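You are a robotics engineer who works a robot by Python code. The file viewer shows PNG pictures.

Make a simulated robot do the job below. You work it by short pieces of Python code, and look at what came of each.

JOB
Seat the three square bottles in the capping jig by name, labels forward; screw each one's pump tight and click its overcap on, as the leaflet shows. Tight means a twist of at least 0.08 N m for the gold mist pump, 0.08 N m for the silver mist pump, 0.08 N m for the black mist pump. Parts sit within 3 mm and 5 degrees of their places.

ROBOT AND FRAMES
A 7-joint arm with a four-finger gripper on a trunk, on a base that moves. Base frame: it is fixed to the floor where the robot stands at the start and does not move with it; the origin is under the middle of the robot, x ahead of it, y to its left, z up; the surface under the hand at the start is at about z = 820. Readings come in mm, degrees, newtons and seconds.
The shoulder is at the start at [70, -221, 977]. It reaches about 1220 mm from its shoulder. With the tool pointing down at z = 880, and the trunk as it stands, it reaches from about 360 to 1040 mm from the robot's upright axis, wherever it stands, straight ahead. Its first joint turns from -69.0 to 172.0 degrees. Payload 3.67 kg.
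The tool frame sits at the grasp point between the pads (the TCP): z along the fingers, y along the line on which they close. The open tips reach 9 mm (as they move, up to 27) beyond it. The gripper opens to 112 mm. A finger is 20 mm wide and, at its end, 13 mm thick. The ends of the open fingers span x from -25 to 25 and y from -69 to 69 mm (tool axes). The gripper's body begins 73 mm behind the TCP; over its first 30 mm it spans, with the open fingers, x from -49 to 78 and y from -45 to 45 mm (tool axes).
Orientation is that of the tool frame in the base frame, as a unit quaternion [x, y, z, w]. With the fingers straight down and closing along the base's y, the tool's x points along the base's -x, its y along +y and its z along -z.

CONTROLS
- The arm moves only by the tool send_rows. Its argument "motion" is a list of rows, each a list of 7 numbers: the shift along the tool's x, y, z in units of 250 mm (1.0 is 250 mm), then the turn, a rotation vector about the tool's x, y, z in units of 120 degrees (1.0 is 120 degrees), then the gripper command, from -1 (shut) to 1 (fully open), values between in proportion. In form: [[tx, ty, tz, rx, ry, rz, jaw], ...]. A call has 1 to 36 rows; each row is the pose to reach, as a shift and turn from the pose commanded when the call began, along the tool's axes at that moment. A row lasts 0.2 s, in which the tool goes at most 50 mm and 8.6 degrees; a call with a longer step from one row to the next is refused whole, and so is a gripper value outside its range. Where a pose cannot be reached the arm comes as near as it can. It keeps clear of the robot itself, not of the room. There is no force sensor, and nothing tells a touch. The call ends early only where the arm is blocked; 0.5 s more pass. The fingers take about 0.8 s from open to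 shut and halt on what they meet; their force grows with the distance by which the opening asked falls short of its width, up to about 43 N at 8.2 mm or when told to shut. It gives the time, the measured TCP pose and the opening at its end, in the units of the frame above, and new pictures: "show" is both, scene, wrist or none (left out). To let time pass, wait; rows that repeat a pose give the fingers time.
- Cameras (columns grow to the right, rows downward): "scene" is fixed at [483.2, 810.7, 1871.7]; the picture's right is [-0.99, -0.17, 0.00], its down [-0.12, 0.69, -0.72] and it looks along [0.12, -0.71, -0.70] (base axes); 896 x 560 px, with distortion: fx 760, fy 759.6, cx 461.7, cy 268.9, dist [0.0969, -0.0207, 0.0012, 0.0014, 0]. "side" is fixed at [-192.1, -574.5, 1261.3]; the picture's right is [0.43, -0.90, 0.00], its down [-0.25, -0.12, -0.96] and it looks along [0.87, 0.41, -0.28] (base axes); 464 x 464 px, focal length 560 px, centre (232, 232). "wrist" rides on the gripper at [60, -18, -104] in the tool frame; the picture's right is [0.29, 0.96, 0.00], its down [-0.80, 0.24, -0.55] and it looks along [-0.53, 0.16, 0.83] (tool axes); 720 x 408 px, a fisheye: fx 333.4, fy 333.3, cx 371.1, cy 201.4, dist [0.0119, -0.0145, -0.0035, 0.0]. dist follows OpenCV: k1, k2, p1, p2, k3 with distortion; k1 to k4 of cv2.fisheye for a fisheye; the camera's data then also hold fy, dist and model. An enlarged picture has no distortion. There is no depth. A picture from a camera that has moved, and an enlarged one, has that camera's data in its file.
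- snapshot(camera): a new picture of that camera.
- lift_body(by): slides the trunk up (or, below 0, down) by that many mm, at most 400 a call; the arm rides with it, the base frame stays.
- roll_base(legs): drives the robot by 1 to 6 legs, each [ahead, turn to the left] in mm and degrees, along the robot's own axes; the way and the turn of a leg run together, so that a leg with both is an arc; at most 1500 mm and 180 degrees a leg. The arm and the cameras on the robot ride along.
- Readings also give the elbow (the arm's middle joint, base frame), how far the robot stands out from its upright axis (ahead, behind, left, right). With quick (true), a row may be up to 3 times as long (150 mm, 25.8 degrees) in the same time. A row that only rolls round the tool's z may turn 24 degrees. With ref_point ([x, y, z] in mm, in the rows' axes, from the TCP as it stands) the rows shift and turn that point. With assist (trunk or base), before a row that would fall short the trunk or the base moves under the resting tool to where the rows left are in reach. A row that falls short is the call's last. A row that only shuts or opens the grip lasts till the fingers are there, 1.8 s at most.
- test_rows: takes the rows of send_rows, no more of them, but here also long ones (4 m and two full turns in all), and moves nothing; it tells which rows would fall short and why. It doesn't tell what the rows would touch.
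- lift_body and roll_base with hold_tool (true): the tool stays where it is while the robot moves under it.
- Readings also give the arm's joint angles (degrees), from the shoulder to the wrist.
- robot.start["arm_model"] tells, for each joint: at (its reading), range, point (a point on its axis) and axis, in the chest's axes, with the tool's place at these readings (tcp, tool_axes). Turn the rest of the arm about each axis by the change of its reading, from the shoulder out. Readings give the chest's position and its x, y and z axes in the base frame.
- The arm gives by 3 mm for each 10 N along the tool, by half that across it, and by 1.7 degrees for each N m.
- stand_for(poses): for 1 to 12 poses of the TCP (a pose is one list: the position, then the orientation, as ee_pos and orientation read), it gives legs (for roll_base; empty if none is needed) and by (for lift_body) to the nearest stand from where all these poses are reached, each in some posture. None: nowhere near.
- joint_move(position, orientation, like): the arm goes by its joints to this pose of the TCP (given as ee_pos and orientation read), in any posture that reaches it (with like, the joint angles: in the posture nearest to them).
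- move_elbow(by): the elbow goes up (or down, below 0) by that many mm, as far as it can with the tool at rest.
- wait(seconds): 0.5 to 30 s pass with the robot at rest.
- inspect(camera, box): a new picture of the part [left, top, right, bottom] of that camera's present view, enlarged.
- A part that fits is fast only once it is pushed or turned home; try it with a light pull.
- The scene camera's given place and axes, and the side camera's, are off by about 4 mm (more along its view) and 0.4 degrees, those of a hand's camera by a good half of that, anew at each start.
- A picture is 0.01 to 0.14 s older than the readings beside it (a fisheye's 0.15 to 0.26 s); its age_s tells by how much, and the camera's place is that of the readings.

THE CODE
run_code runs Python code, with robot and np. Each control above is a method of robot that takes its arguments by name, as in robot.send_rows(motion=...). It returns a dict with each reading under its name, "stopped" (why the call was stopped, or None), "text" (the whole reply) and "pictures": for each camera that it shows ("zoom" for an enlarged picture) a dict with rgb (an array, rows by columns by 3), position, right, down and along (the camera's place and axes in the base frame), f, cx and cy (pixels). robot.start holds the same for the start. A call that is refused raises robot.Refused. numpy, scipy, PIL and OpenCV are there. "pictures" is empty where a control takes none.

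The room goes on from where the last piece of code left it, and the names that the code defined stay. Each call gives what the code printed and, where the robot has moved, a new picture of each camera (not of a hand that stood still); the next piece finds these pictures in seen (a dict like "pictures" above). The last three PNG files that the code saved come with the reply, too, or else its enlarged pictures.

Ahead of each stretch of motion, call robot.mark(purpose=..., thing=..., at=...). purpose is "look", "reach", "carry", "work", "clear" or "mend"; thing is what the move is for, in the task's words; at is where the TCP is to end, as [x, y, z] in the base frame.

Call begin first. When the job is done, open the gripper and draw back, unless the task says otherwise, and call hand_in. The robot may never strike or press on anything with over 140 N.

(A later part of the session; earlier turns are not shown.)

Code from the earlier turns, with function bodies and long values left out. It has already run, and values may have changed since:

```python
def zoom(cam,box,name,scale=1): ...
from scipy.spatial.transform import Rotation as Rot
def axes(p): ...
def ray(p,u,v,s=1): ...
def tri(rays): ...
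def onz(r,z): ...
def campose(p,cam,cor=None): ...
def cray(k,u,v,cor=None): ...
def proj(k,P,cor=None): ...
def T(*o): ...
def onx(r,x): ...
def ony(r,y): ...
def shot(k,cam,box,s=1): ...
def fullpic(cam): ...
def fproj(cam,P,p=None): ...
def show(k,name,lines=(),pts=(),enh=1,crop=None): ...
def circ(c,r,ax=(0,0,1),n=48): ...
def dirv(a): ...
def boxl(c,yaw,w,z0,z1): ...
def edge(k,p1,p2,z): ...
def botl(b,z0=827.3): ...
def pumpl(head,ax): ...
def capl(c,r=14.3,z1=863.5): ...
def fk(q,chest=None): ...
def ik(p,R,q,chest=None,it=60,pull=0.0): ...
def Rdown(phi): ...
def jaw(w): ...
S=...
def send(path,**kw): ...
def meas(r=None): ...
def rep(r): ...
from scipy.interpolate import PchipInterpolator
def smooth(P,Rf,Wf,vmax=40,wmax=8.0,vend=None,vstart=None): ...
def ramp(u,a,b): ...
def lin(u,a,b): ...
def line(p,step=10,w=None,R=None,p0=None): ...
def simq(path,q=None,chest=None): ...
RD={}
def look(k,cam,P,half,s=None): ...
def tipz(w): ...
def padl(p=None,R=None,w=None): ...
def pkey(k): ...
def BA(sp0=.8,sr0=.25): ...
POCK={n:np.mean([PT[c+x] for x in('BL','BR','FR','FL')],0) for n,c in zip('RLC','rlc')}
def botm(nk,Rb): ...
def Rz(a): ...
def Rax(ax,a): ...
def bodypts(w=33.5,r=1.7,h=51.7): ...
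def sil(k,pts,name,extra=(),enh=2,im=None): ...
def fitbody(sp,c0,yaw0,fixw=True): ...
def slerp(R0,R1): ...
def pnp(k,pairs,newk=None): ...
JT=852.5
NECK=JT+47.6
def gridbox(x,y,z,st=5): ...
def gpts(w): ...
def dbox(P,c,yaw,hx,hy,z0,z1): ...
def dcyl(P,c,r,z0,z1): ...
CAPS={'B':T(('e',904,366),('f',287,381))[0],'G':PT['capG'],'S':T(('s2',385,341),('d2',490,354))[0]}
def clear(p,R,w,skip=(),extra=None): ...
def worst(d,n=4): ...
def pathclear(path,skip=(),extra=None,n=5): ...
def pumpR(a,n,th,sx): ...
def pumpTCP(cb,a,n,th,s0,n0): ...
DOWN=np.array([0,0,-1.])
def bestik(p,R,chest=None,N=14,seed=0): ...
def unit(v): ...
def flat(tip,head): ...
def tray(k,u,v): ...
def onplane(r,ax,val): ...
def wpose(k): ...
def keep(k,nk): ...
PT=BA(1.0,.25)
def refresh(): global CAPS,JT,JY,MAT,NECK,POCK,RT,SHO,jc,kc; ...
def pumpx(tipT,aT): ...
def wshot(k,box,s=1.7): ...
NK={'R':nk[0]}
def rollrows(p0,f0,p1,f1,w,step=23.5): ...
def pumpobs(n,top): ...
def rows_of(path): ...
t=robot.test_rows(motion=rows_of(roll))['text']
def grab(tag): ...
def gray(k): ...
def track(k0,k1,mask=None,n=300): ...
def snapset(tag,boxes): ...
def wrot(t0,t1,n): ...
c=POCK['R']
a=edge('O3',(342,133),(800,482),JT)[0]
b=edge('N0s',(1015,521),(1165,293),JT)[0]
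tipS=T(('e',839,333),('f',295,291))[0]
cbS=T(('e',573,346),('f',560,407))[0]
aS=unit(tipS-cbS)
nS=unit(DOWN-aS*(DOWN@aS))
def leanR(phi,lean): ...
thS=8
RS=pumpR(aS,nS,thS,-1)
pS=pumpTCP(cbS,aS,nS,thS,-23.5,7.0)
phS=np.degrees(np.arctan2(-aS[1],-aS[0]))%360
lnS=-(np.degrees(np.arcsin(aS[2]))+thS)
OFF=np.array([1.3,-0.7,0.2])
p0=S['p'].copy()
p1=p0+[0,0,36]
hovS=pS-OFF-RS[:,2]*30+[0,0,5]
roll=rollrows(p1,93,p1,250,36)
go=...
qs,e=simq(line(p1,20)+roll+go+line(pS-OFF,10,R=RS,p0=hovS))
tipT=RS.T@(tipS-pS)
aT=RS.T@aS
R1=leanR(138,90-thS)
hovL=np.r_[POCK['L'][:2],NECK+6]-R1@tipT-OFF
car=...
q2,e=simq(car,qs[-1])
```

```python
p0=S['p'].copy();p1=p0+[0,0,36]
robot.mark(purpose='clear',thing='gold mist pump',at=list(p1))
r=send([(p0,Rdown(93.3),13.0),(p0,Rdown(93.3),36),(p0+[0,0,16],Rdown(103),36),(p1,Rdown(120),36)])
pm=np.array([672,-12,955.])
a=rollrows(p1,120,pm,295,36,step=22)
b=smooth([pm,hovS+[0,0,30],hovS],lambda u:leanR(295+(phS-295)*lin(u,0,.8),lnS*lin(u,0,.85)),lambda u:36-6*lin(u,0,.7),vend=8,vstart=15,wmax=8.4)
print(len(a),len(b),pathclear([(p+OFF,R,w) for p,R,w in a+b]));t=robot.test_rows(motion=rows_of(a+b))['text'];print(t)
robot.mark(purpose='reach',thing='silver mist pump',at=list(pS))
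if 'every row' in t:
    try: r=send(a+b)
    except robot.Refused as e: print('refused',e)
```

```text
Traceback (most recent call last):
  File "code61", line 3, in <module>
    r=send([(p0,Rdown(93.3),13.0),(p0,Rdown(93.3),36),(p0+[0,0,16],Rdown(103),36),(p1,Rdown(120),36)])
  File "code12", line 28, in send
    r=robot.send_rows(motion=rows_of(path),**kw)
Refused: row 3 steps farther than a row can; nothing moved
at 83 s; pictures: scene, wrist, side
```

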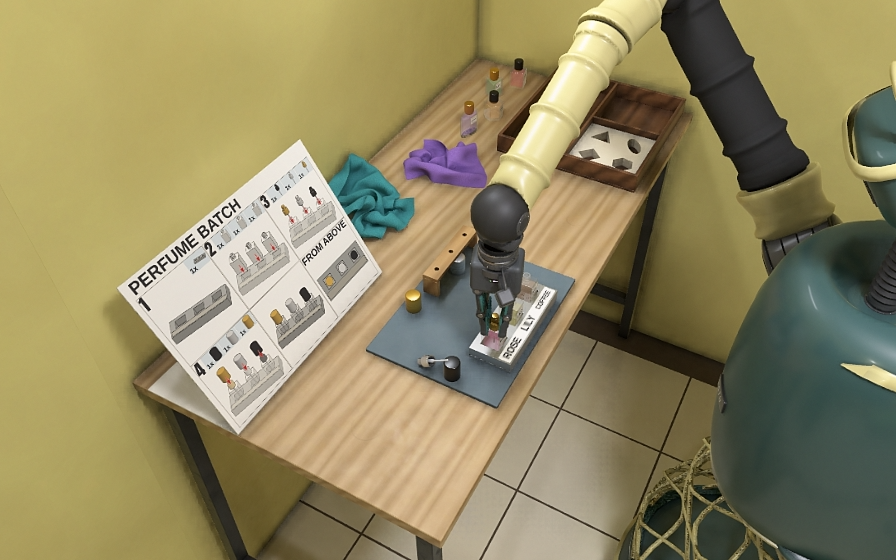

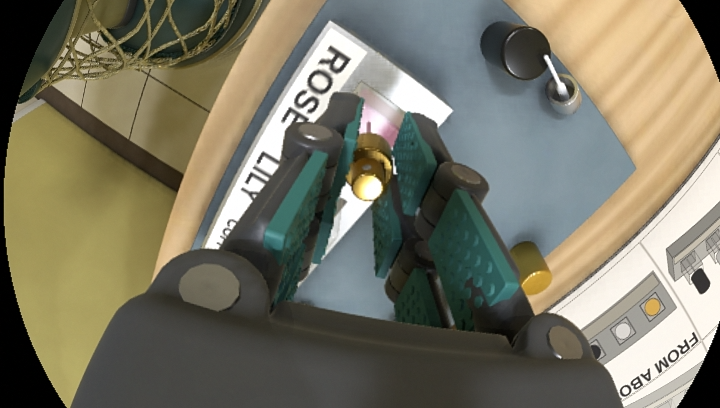

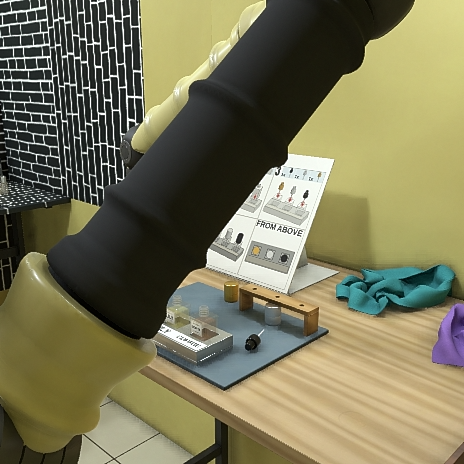

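```python
p0=S['p'].copy();p1=p0+[0,0,36]
robot.mark(purpose='clear',thing='gold mist pump',at=list(p1))
r=send([(p0,Rdown(93.3),13.0),(p0,Rdown(93.3),36),(p0+[0,0,10],Rdown(101),36),(p0+[0,0,23],Rdown(109),36),(p1,Rdown(117),36)])
def timed(P,Rf,Wf,n,ease=True):
    P=np.array(P,float);f=PchipInterpolator(np.linspace(0,1,len(P)),P);return [(f(u),Rf(u),float(Wf(u))) for u in np.linspace(0,1,n+1)[1:]]
go=smooth([p1,[615,-38,958],[665,-15,955],hovS+[0,0,30],hovS],lambda u:leanR(117+(phS-117)*lin(u,0,.88),lnS*lin(u,.45,.92)),lambda u:36-6*lin(u,0,.7),vend=8,vstart=15,wmax=8.45)
print(len(go),pathclear([(p+OFF,R,w) for p,R,w in go]));t=robot.test_rows(motion=rows_of(go))['text'];print(t)
robot.mark(purpose='reach',thing='silver mist pump',at=list(pS))
if 'every row' in t:
    r=send(go)
    wshot('Q3',[250,20,500,270],1.6);show('Q3','c.png',padl(*RD['Q3'],30)+pumpl(cbS-29*aS,aS)+[circ(CAPS['B'],13)])
    look('Q1','scene',cbS+[10,0,20],55);show('Q1','a.png',padl(S['p']+OFF,S['R'],30)+pumpl(cbS-29*aS,aS))
    look('Q2','side',cbS+[10,0,20],60);show('Q2','b.png',padl(S['p']+OFF,S['R'],30)+pumpl(cbS-29*aS,aS))
```

```text
t 84.5 stop None pos [574.5 -51.4 954. ] err [ 0.6  0.2 -1.3] rot err [0.1, -0.06, 0.07] w 35.8 
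  q [142.0, 30.6, 54.4, 119.6, -52.0, -68.5, 130.2] elbow [370.7, -459.7, 1329.0] chest [0.3, -0.4, 977.7]
29 [('pumpR', (11.5, 1)), ('neckR', (28.6, 1)), ('mat', (28.8, 28)), ('neckL', (34.8, 0)), ('table', (35.8, 28))]
every row is in reach
t 90.7 stop None pos [708.5  -7.3 893.7] err [ 1.7 -2.4 -0. ] rot err [0.01, -0.04, 0.17] w 30.2 
  q [94.4, 27.5, 92.2, 82.7, -45.2, -103.3, -98.1] elbow [548.4, -427.1, 1019.0] chest [-0.2, -0.6, 979.4]
at 91 s; pictures: scene, wrist, side, c.png, a.png, b.png
```

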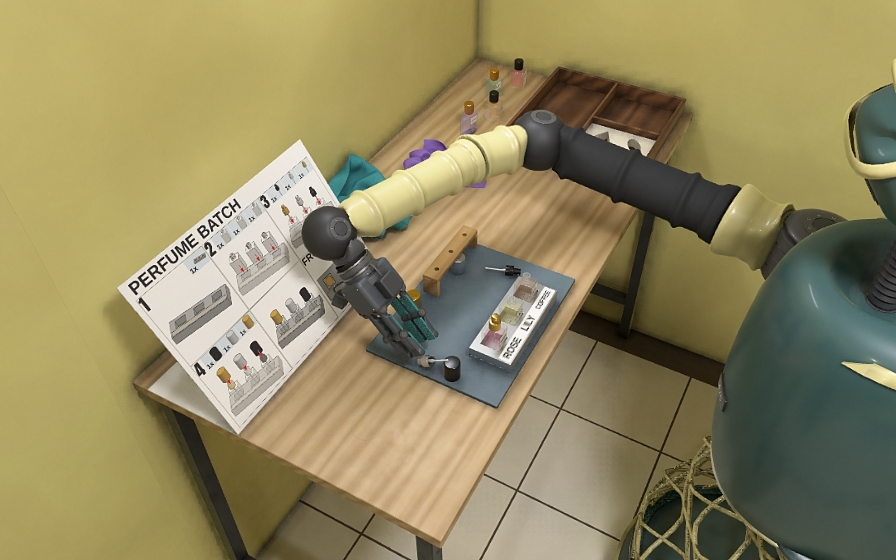

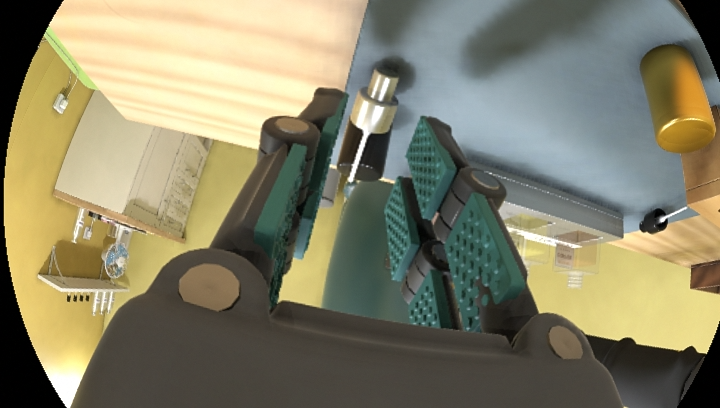

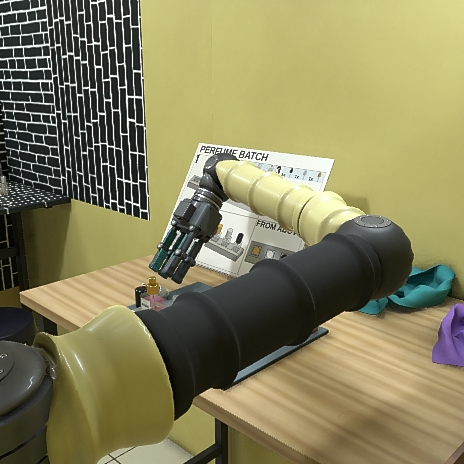

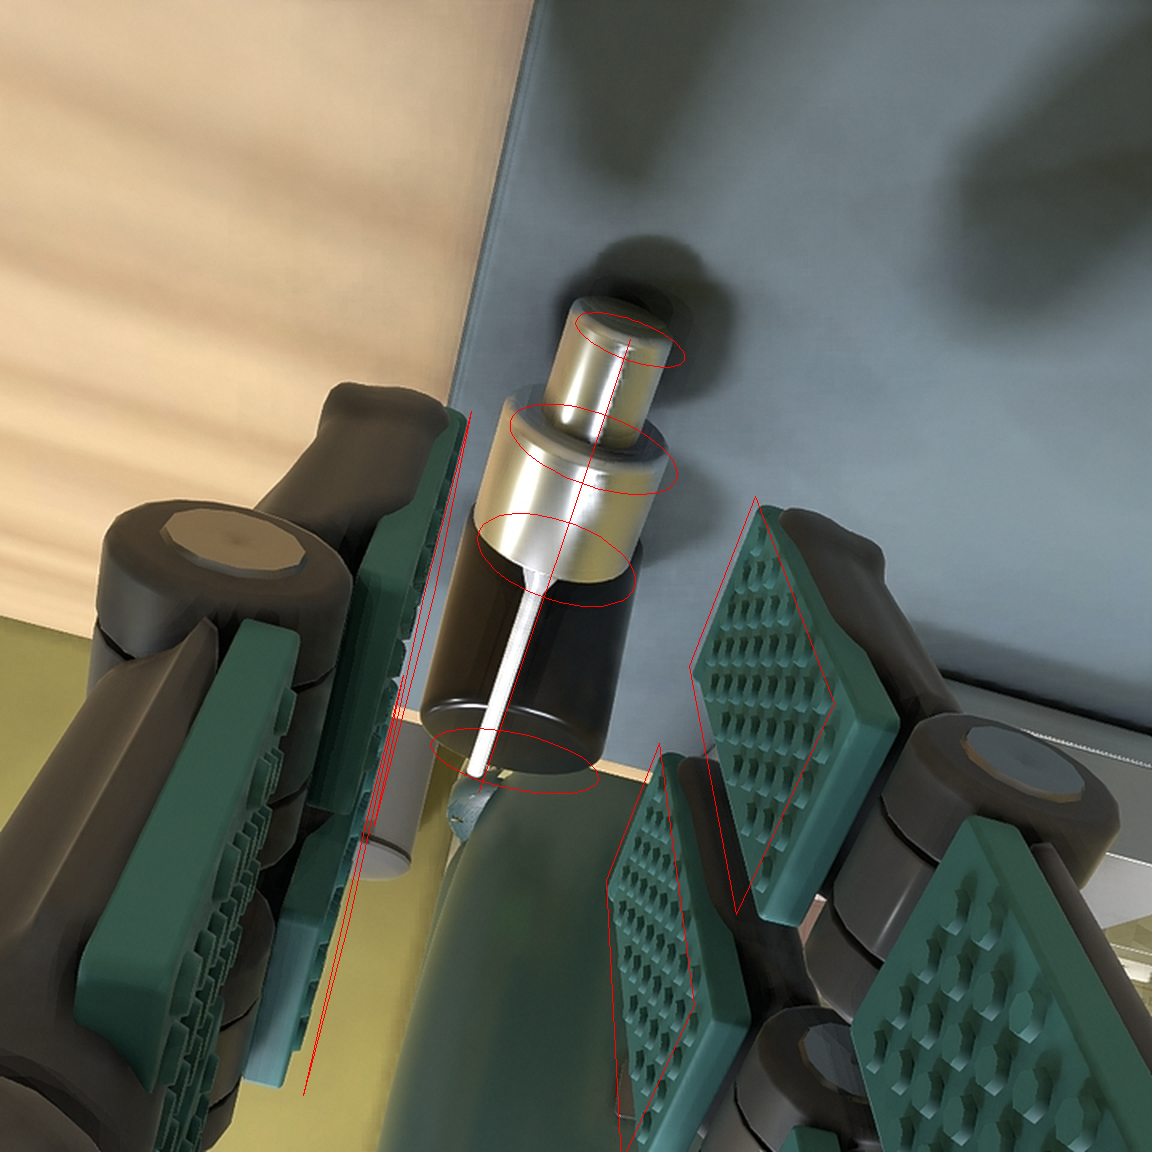

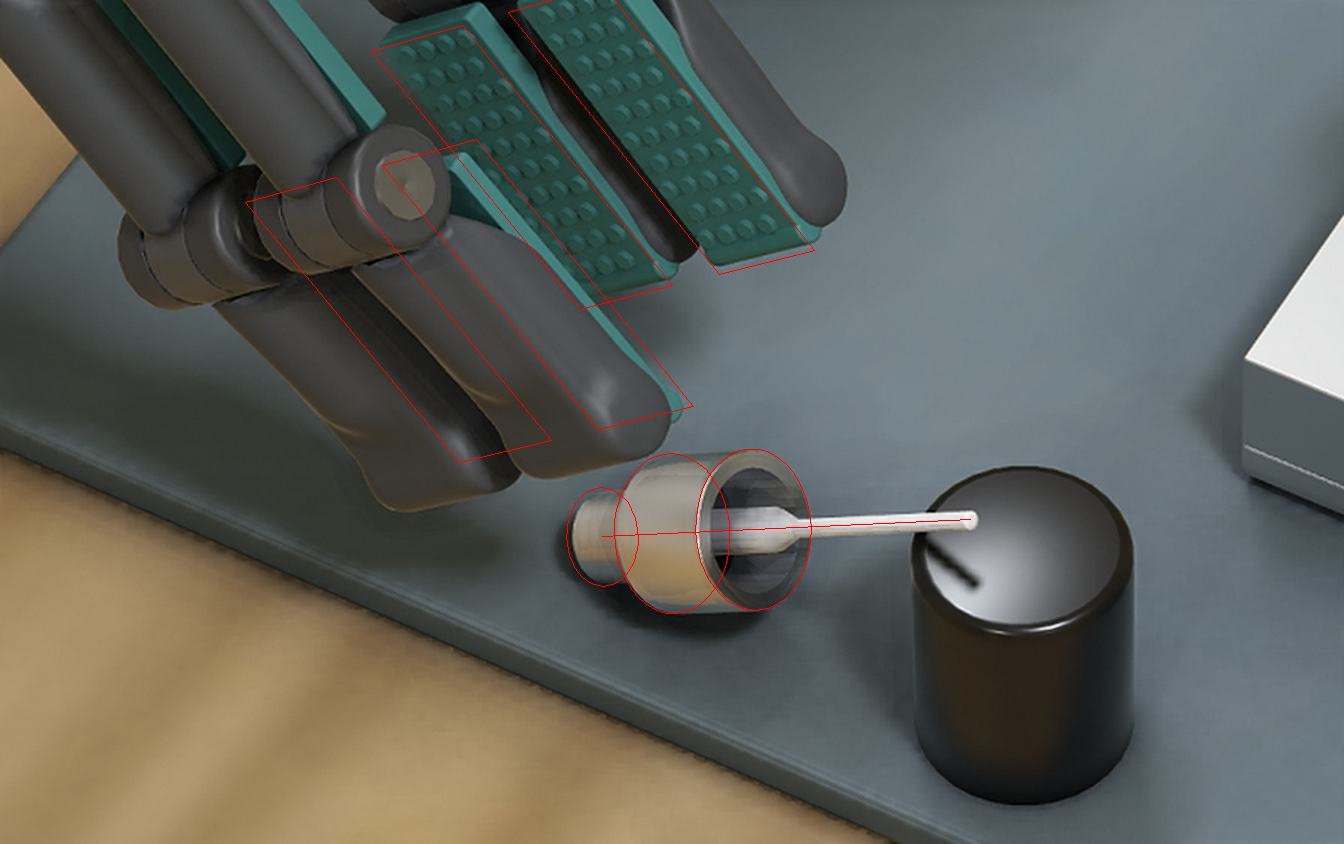

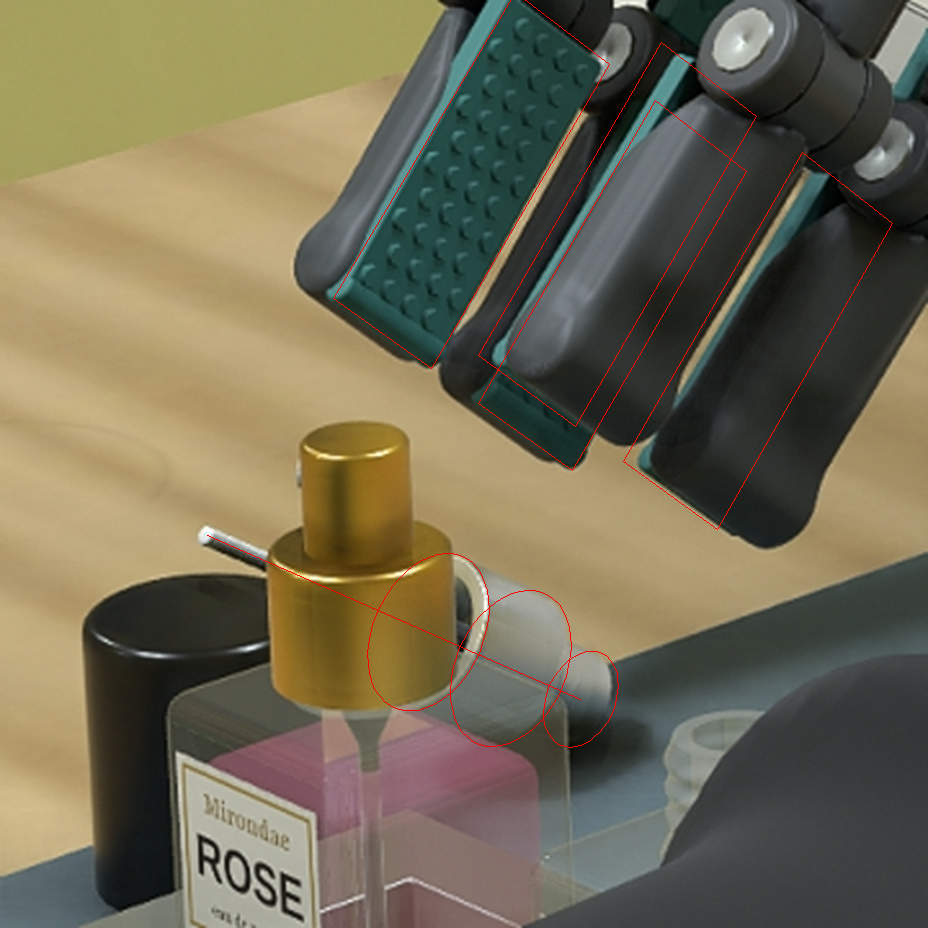

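```python
g=pS-OFF-[0.3,0,0]
path=smooth([S['p'],g-RS[:,2]*10+[0,0,1],g],lambda u:RS,lambda u:30,vend=4)+[(g,RS,15.0)]
r=send(path)
wshot('Q3',[280,30,480,260],1.6);show('Q3','c.png')
look('Q1','scene',cbS+[10,0,10],50);show('Q1','a.png',padl(S['p']+OFF,S['R'],21)+pumpl(cbS-29*aS,aS))
look('Q2','side',cbS+[0,0,15],55);show('Q2','b.png',padl(S['p']+OFF,S['R'],21)+pumpl(cbS-29*aS,aS))
```

```text
t 92.6 stop None pos [690.8   0.2 866.4] err [ 3.1 -1.7  0. ] rot err [-0.02, -0.18, 0.18] w 20.9 
  q [93.3, 28.3, 90.9, 86.3, -45.9, -100.0, -97.3] elbow [541.3, -435.0, 1009.4] chest [-0.3, -0.6, 979.4]
at 93 s; pictures: scene, wrist, side, c.png, a.png, b.png
```

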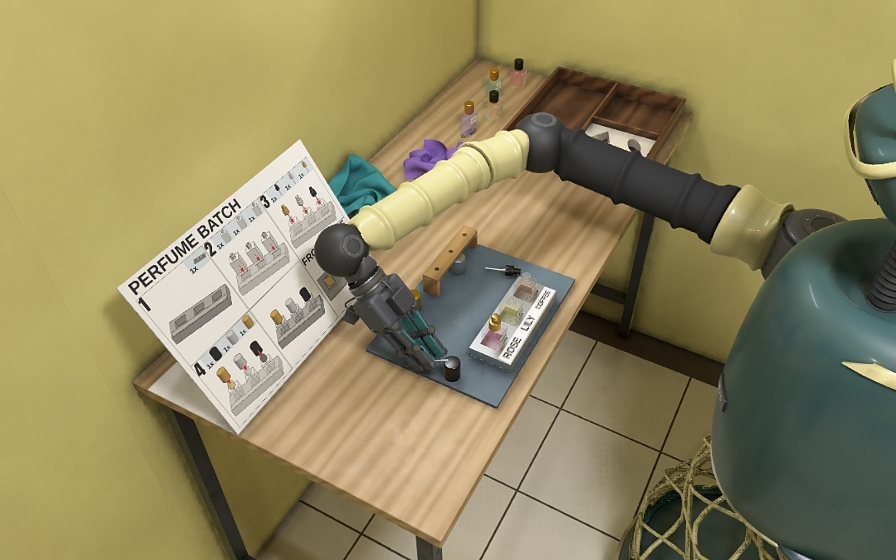

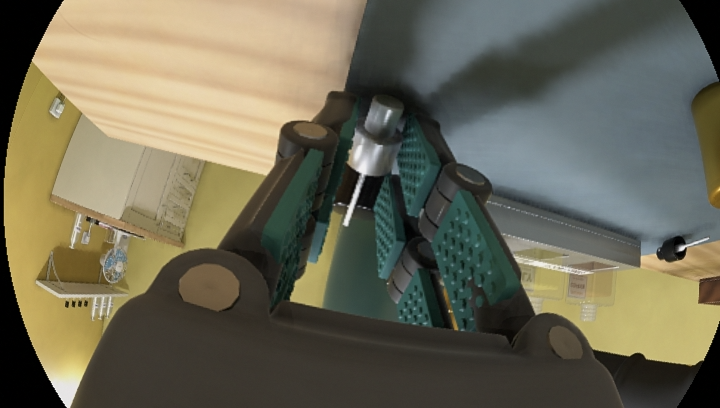

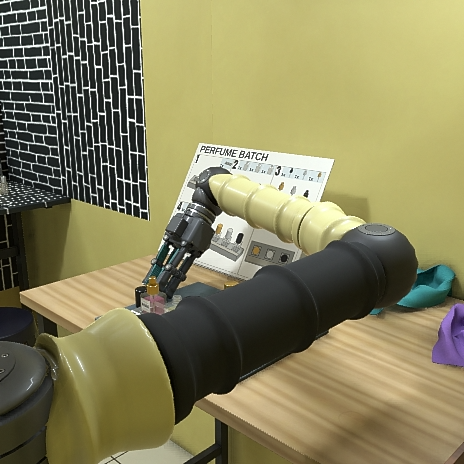

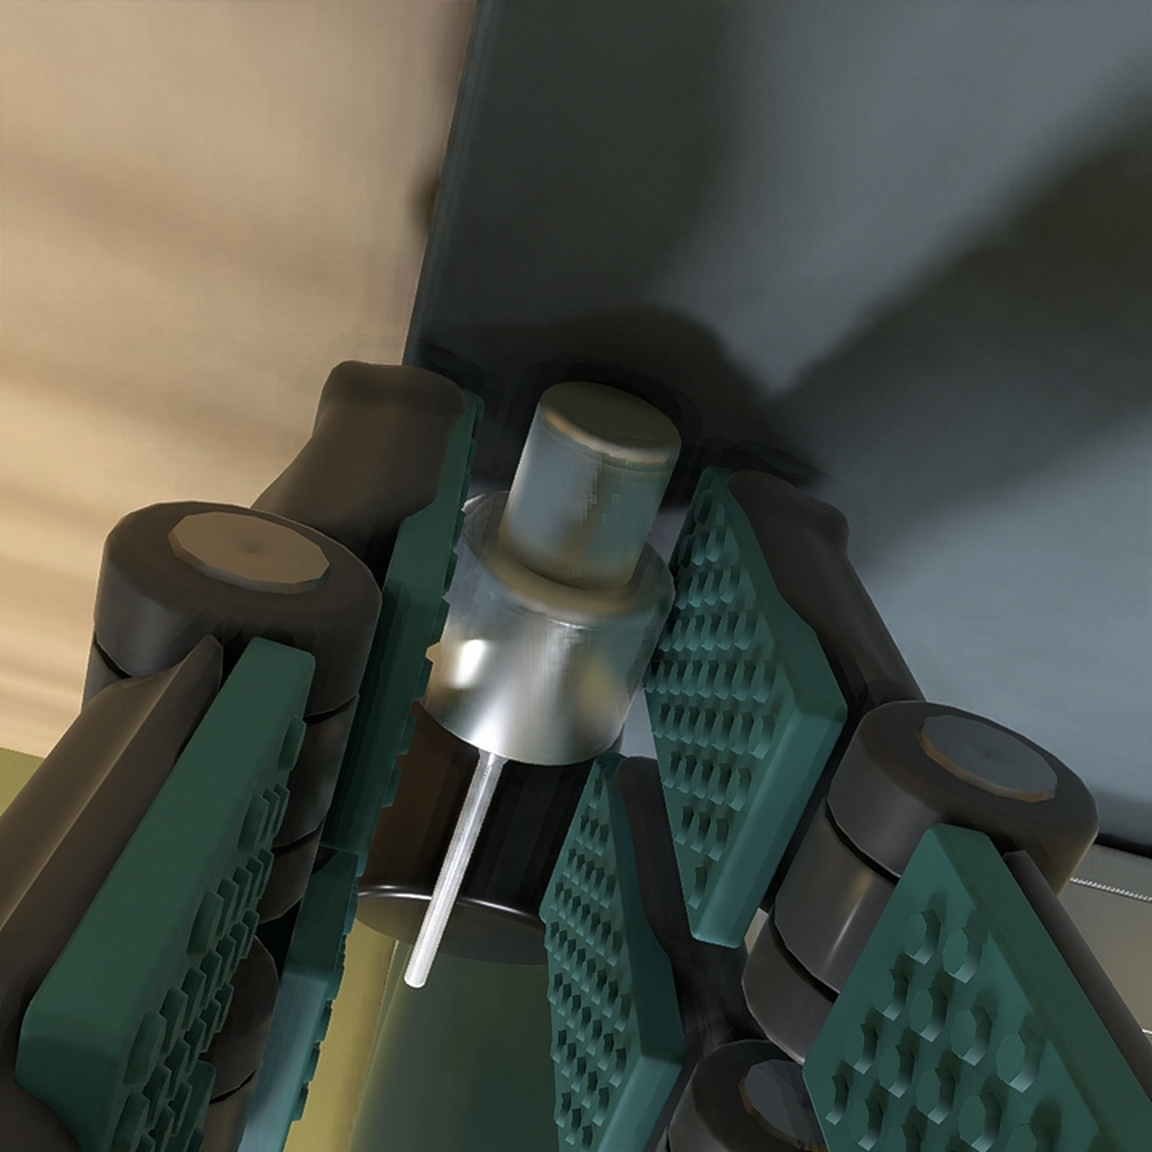

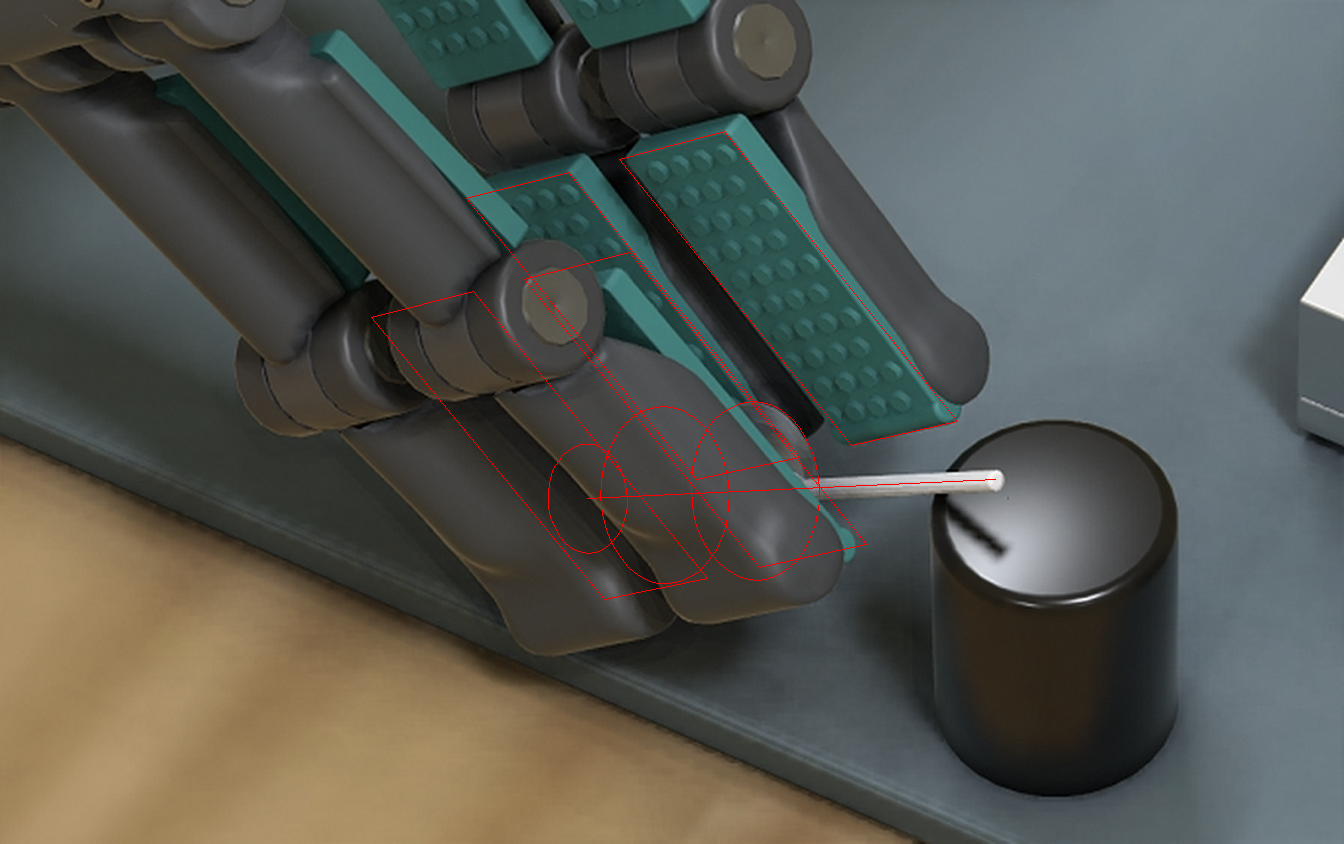

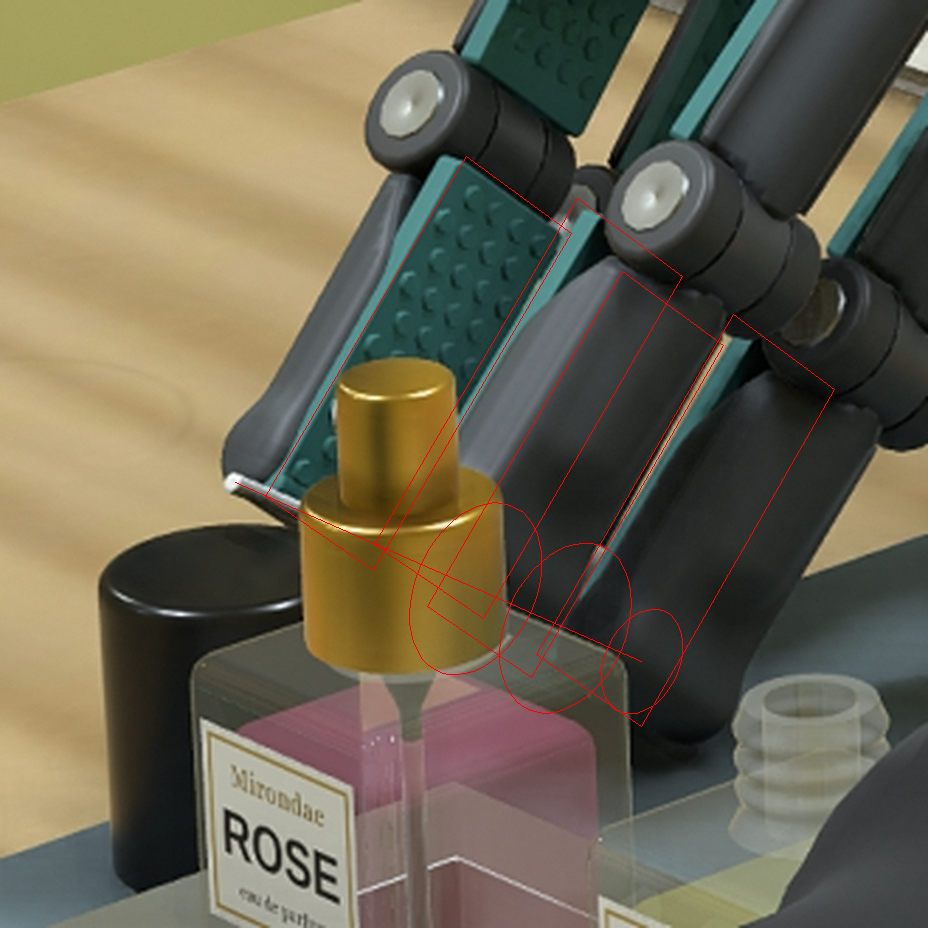

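```python
OFF=np.array([0.6,-0.4,0.6])
tipT=np.array([-39.3,0,29.3]);nL=POCK['L']+[-0.6,0.8,47.5]
R1=leanR(138,90-thS);hovL=nL+[0,0,6]-R1@tipT-OFF;p0=S['p'].copy()
car=smooth([p0,p0+[3,-1,35],p0+[-15,-25,95],[620,-100,985],hovL+[12,-12,22],hovL],lambda u:leanR(phS+(138-phS)*lin(u,.17,.85),lnS+(90-thS-lnS)*lin(u,.17,.9)),lambda u:15.0,vend=6,wmax=8.45)
print(len(car),pathclear([(p+OFF,R,21) for p,R,w in car[1:]],extra=pumpx(tipT,aT)));t=robot.test_rows(motion=rows_of(car))['text'];print(t)
if 'every row' in t:
    robot.mark(purpose='carry',thing='silver mist pump',at=list(hovL+[0,0,-33]))
    r=send(car)
    ref=[circ(nL,6.8),circ(nL,4.8)]+pumpl(nL+[0,0,75],DOWN)
    wshot('K3',[250,90,480,320],1.6);show('K3','c.png',ref,pts=[PT[k] for k in['lBL','lBR','lFL','lFR','rBR','rFR']])
    look('K1','scene',nL+[0,0,30],55);show('K1','a.png',ref)
    look('K2','side',nL+[0,0,30],55);show('K2','b.png',ref)
```

```text
32 [('neckL', (4.5, 30)), ('botL', (18.7, 30)), ('capB', (22.9, 0)), ('mat', (33.1, 0)), ('neckC', (37.0, 30))]
every row is in reach
t 99.4 stop None pos [ 572.6 -130.   947.7] err [ 1.5 -1.4 -1.9] rot err [-0.02, -0.16, -0.13] w 20.9 
  q [126.2, 43.0, 39.9, 105.0, 13.0, -88.6, 62.5] elbow [405.5, -560.0, 1191.7] chest [0.6, -0.1, 976.4]
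at 99 s; pictures: scene, wrist, side, c.png, a.png, b.png
```

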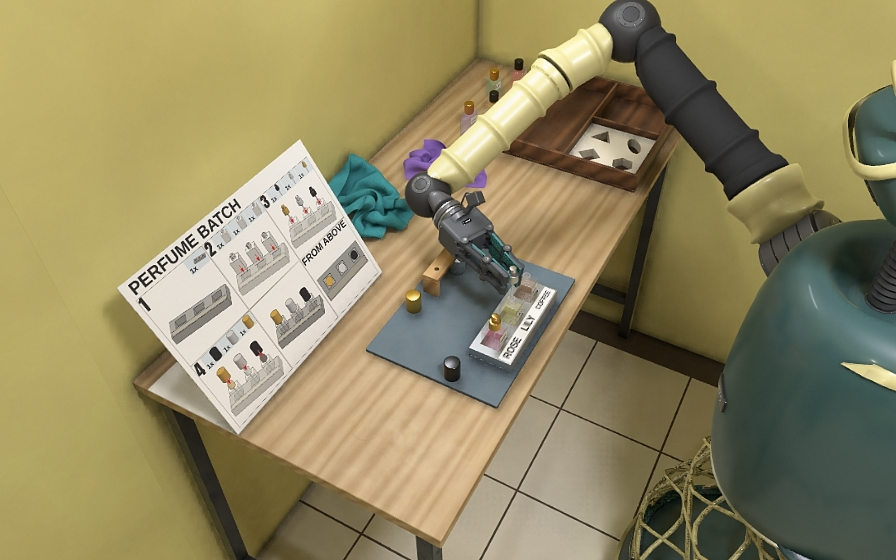

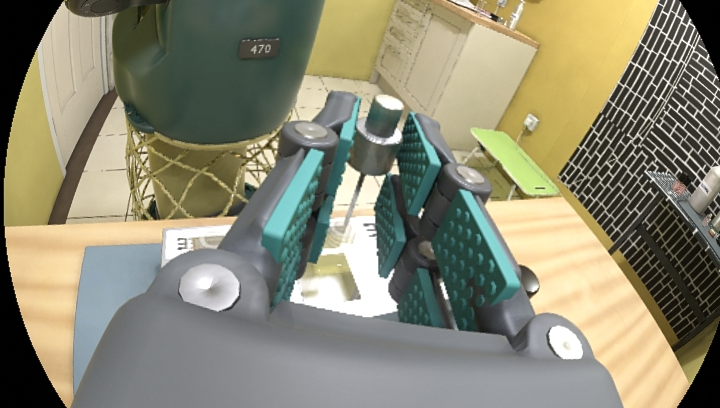

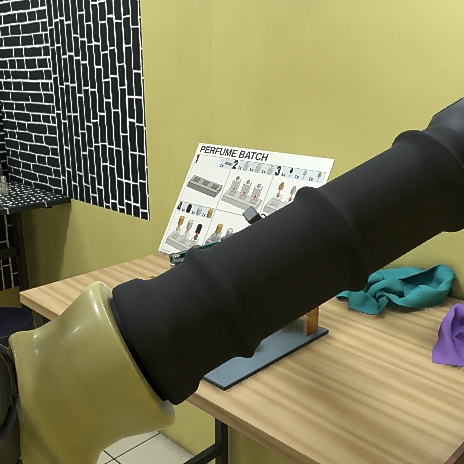

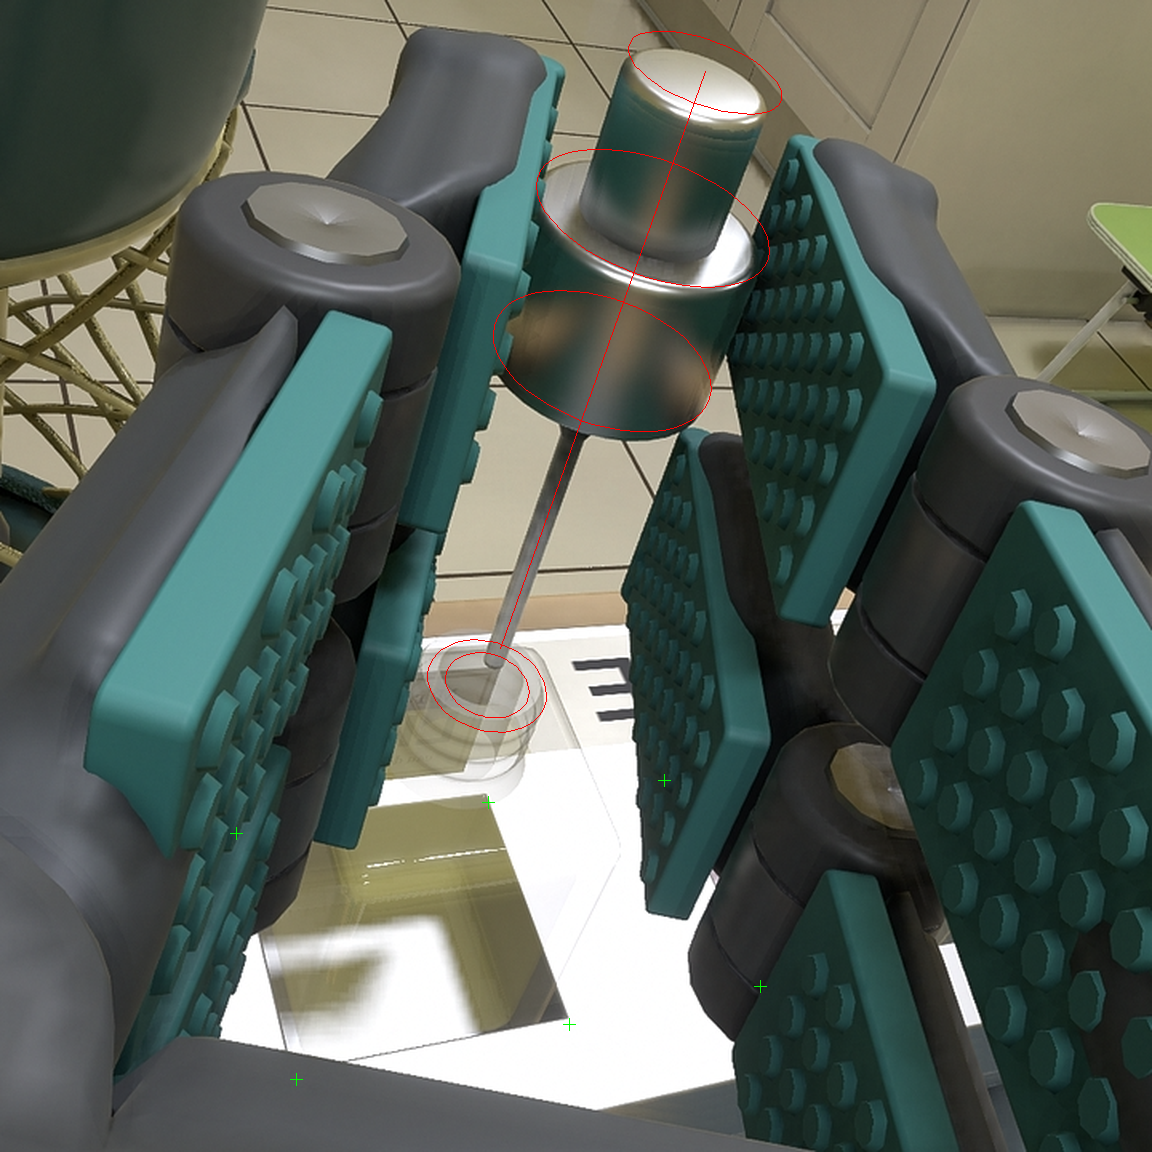

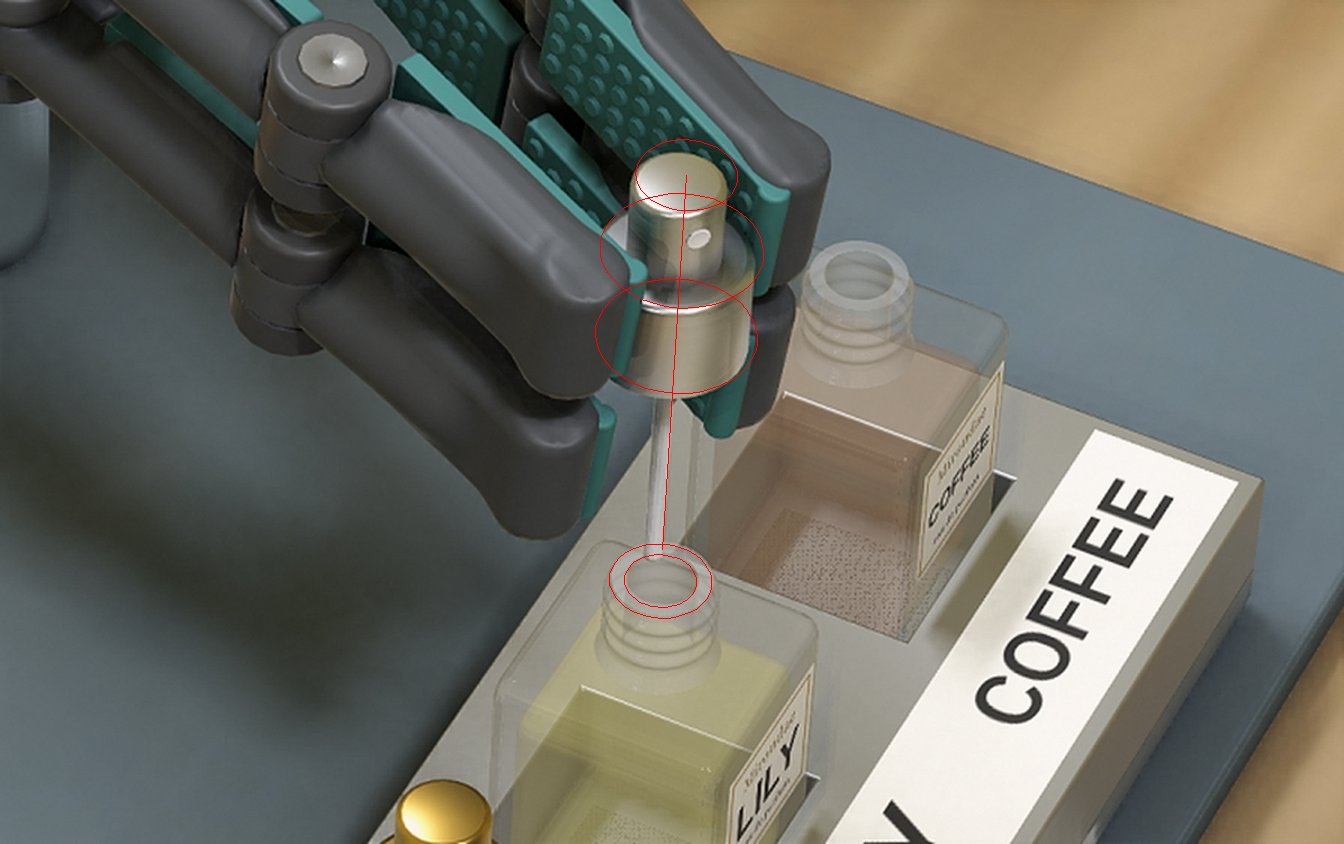

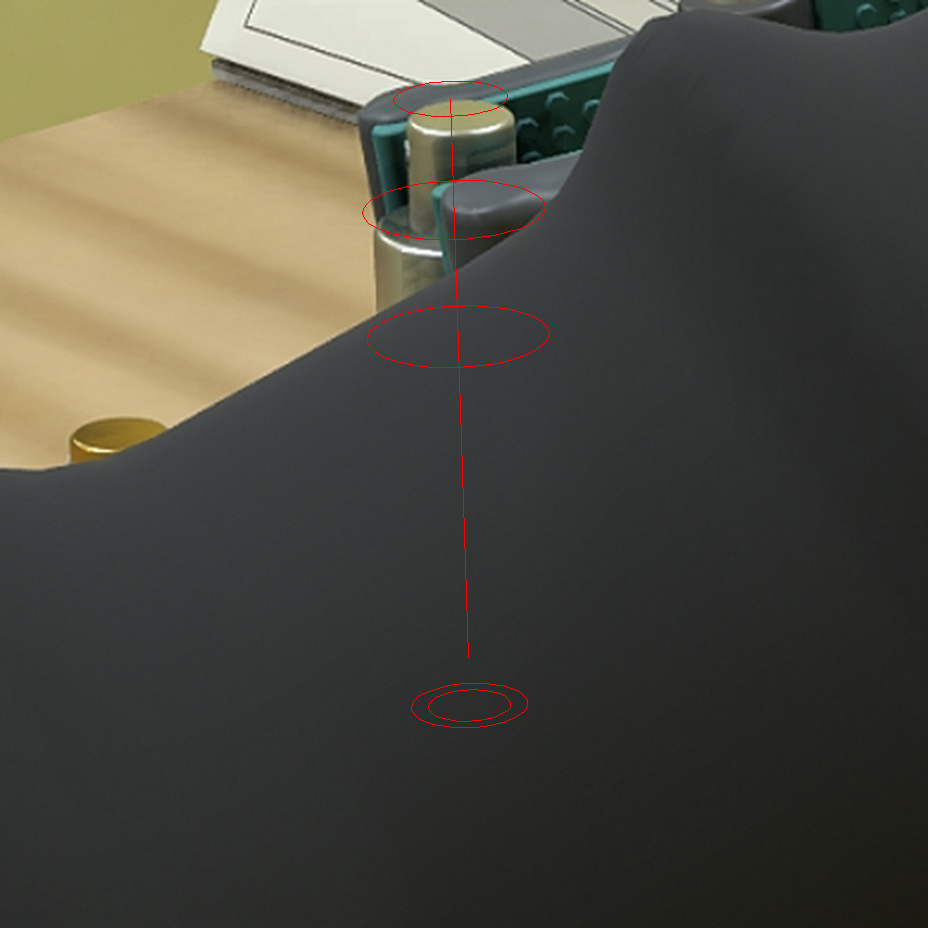

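```python
pnp('K3',[(PT['lFL'],(486,794)),(PT['lBL'],(568,1018))])
nk=T(('K1',661,582),('K3f',484,681));tp=T(('K1',654,554),('K3f',494,662));hd=T(('K1',680,183),('K3f',697,90),('K2',461,116))
print(nk,nk[0]-nL);print('tip',tp[0]-nk[0],tp[1],'head',hd[0]-nk[0],hd[1]);NK['L']=nk[0]
NK['C']=onz(cray('K1',860,277),NECK);print(NK['C']-POCK['C'])
corr=-(tp[0]*.5+hd[0]*.5-nk[0])*[1,1,0]+[-0.5,0,0]
ptrue=(hd[0]+DOWN*69+tp[0])/2-S['R']@tipT;print('OFF',ptrue-S['p'],corr)
dz=[d for d in np.arange(25,36,.5) if clear(ptrue+corr-[0,0,d],S['R'],21)['botL']>2.3][-1];print(dz,worst(clear(ptrue+corr-[0,0,dz],S['R'],32)))
if np.linalg.norm(corr)<3.5:
    p1=S['p']+corr-[0,0,dz]
    r=send(smooth([S['p'],S['p']+corr-[0,0,8],p1],lambda u:S['R'],lambda u:15.0,vend=4,vmax=10))
    ref=[circ(nk[0],6.8)]+pumpl(nk[0]+[0,0,hd[0][2]-nk[0][2]-dz],DOWN)
    look('K1','scene',nL+[0,0,10],45);show('K1','a.png',ref)
    look('K2','side',nL+[0,0,10],45);show('K2','b.png',ref)
    wshot('K3',[280,90,460,270],1.5);show('K3','c.png')
```

```text
pnp [0.22, 0.69, -1.73, -0.04, -0.15, -0.03] max res 0.11281632873651361
(array([ 554.5, -113.6,  900.6]), [0.2, 0.2]) [ 0.2 -0.3 -0.6]
tip [ 1.1 -0.7  4.5] [0.1, 0.1] head [ 0.8 -0.4 73.1] [0.2, 0.3, 0.2]
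[ 0.6  0.5 47.5]
OFF [ 1.8 -1.3 -1.6] [-1.5  0.6  0. ]
29.5 [('botL', 2.5), ('neckL', 8.1), ('botC', 11.1), ('rack', 13.9)]
t 100.7 stop None pos [ 570.4 -129.4  920.2] err [ 0.7 -1.4  0.1] rot err [-0.02, -0.16, -0.13] w 20.9 
  q [124.3, 42.8, 39.1, 105.3, 11.8, -87.5, 60.3] elbow [416.8, -557.5, 1179.1] chest [0.6, -0.1, 976.4]
at 101 s; pictures: scene, wrist, side, a.png, b.png, c.png
```

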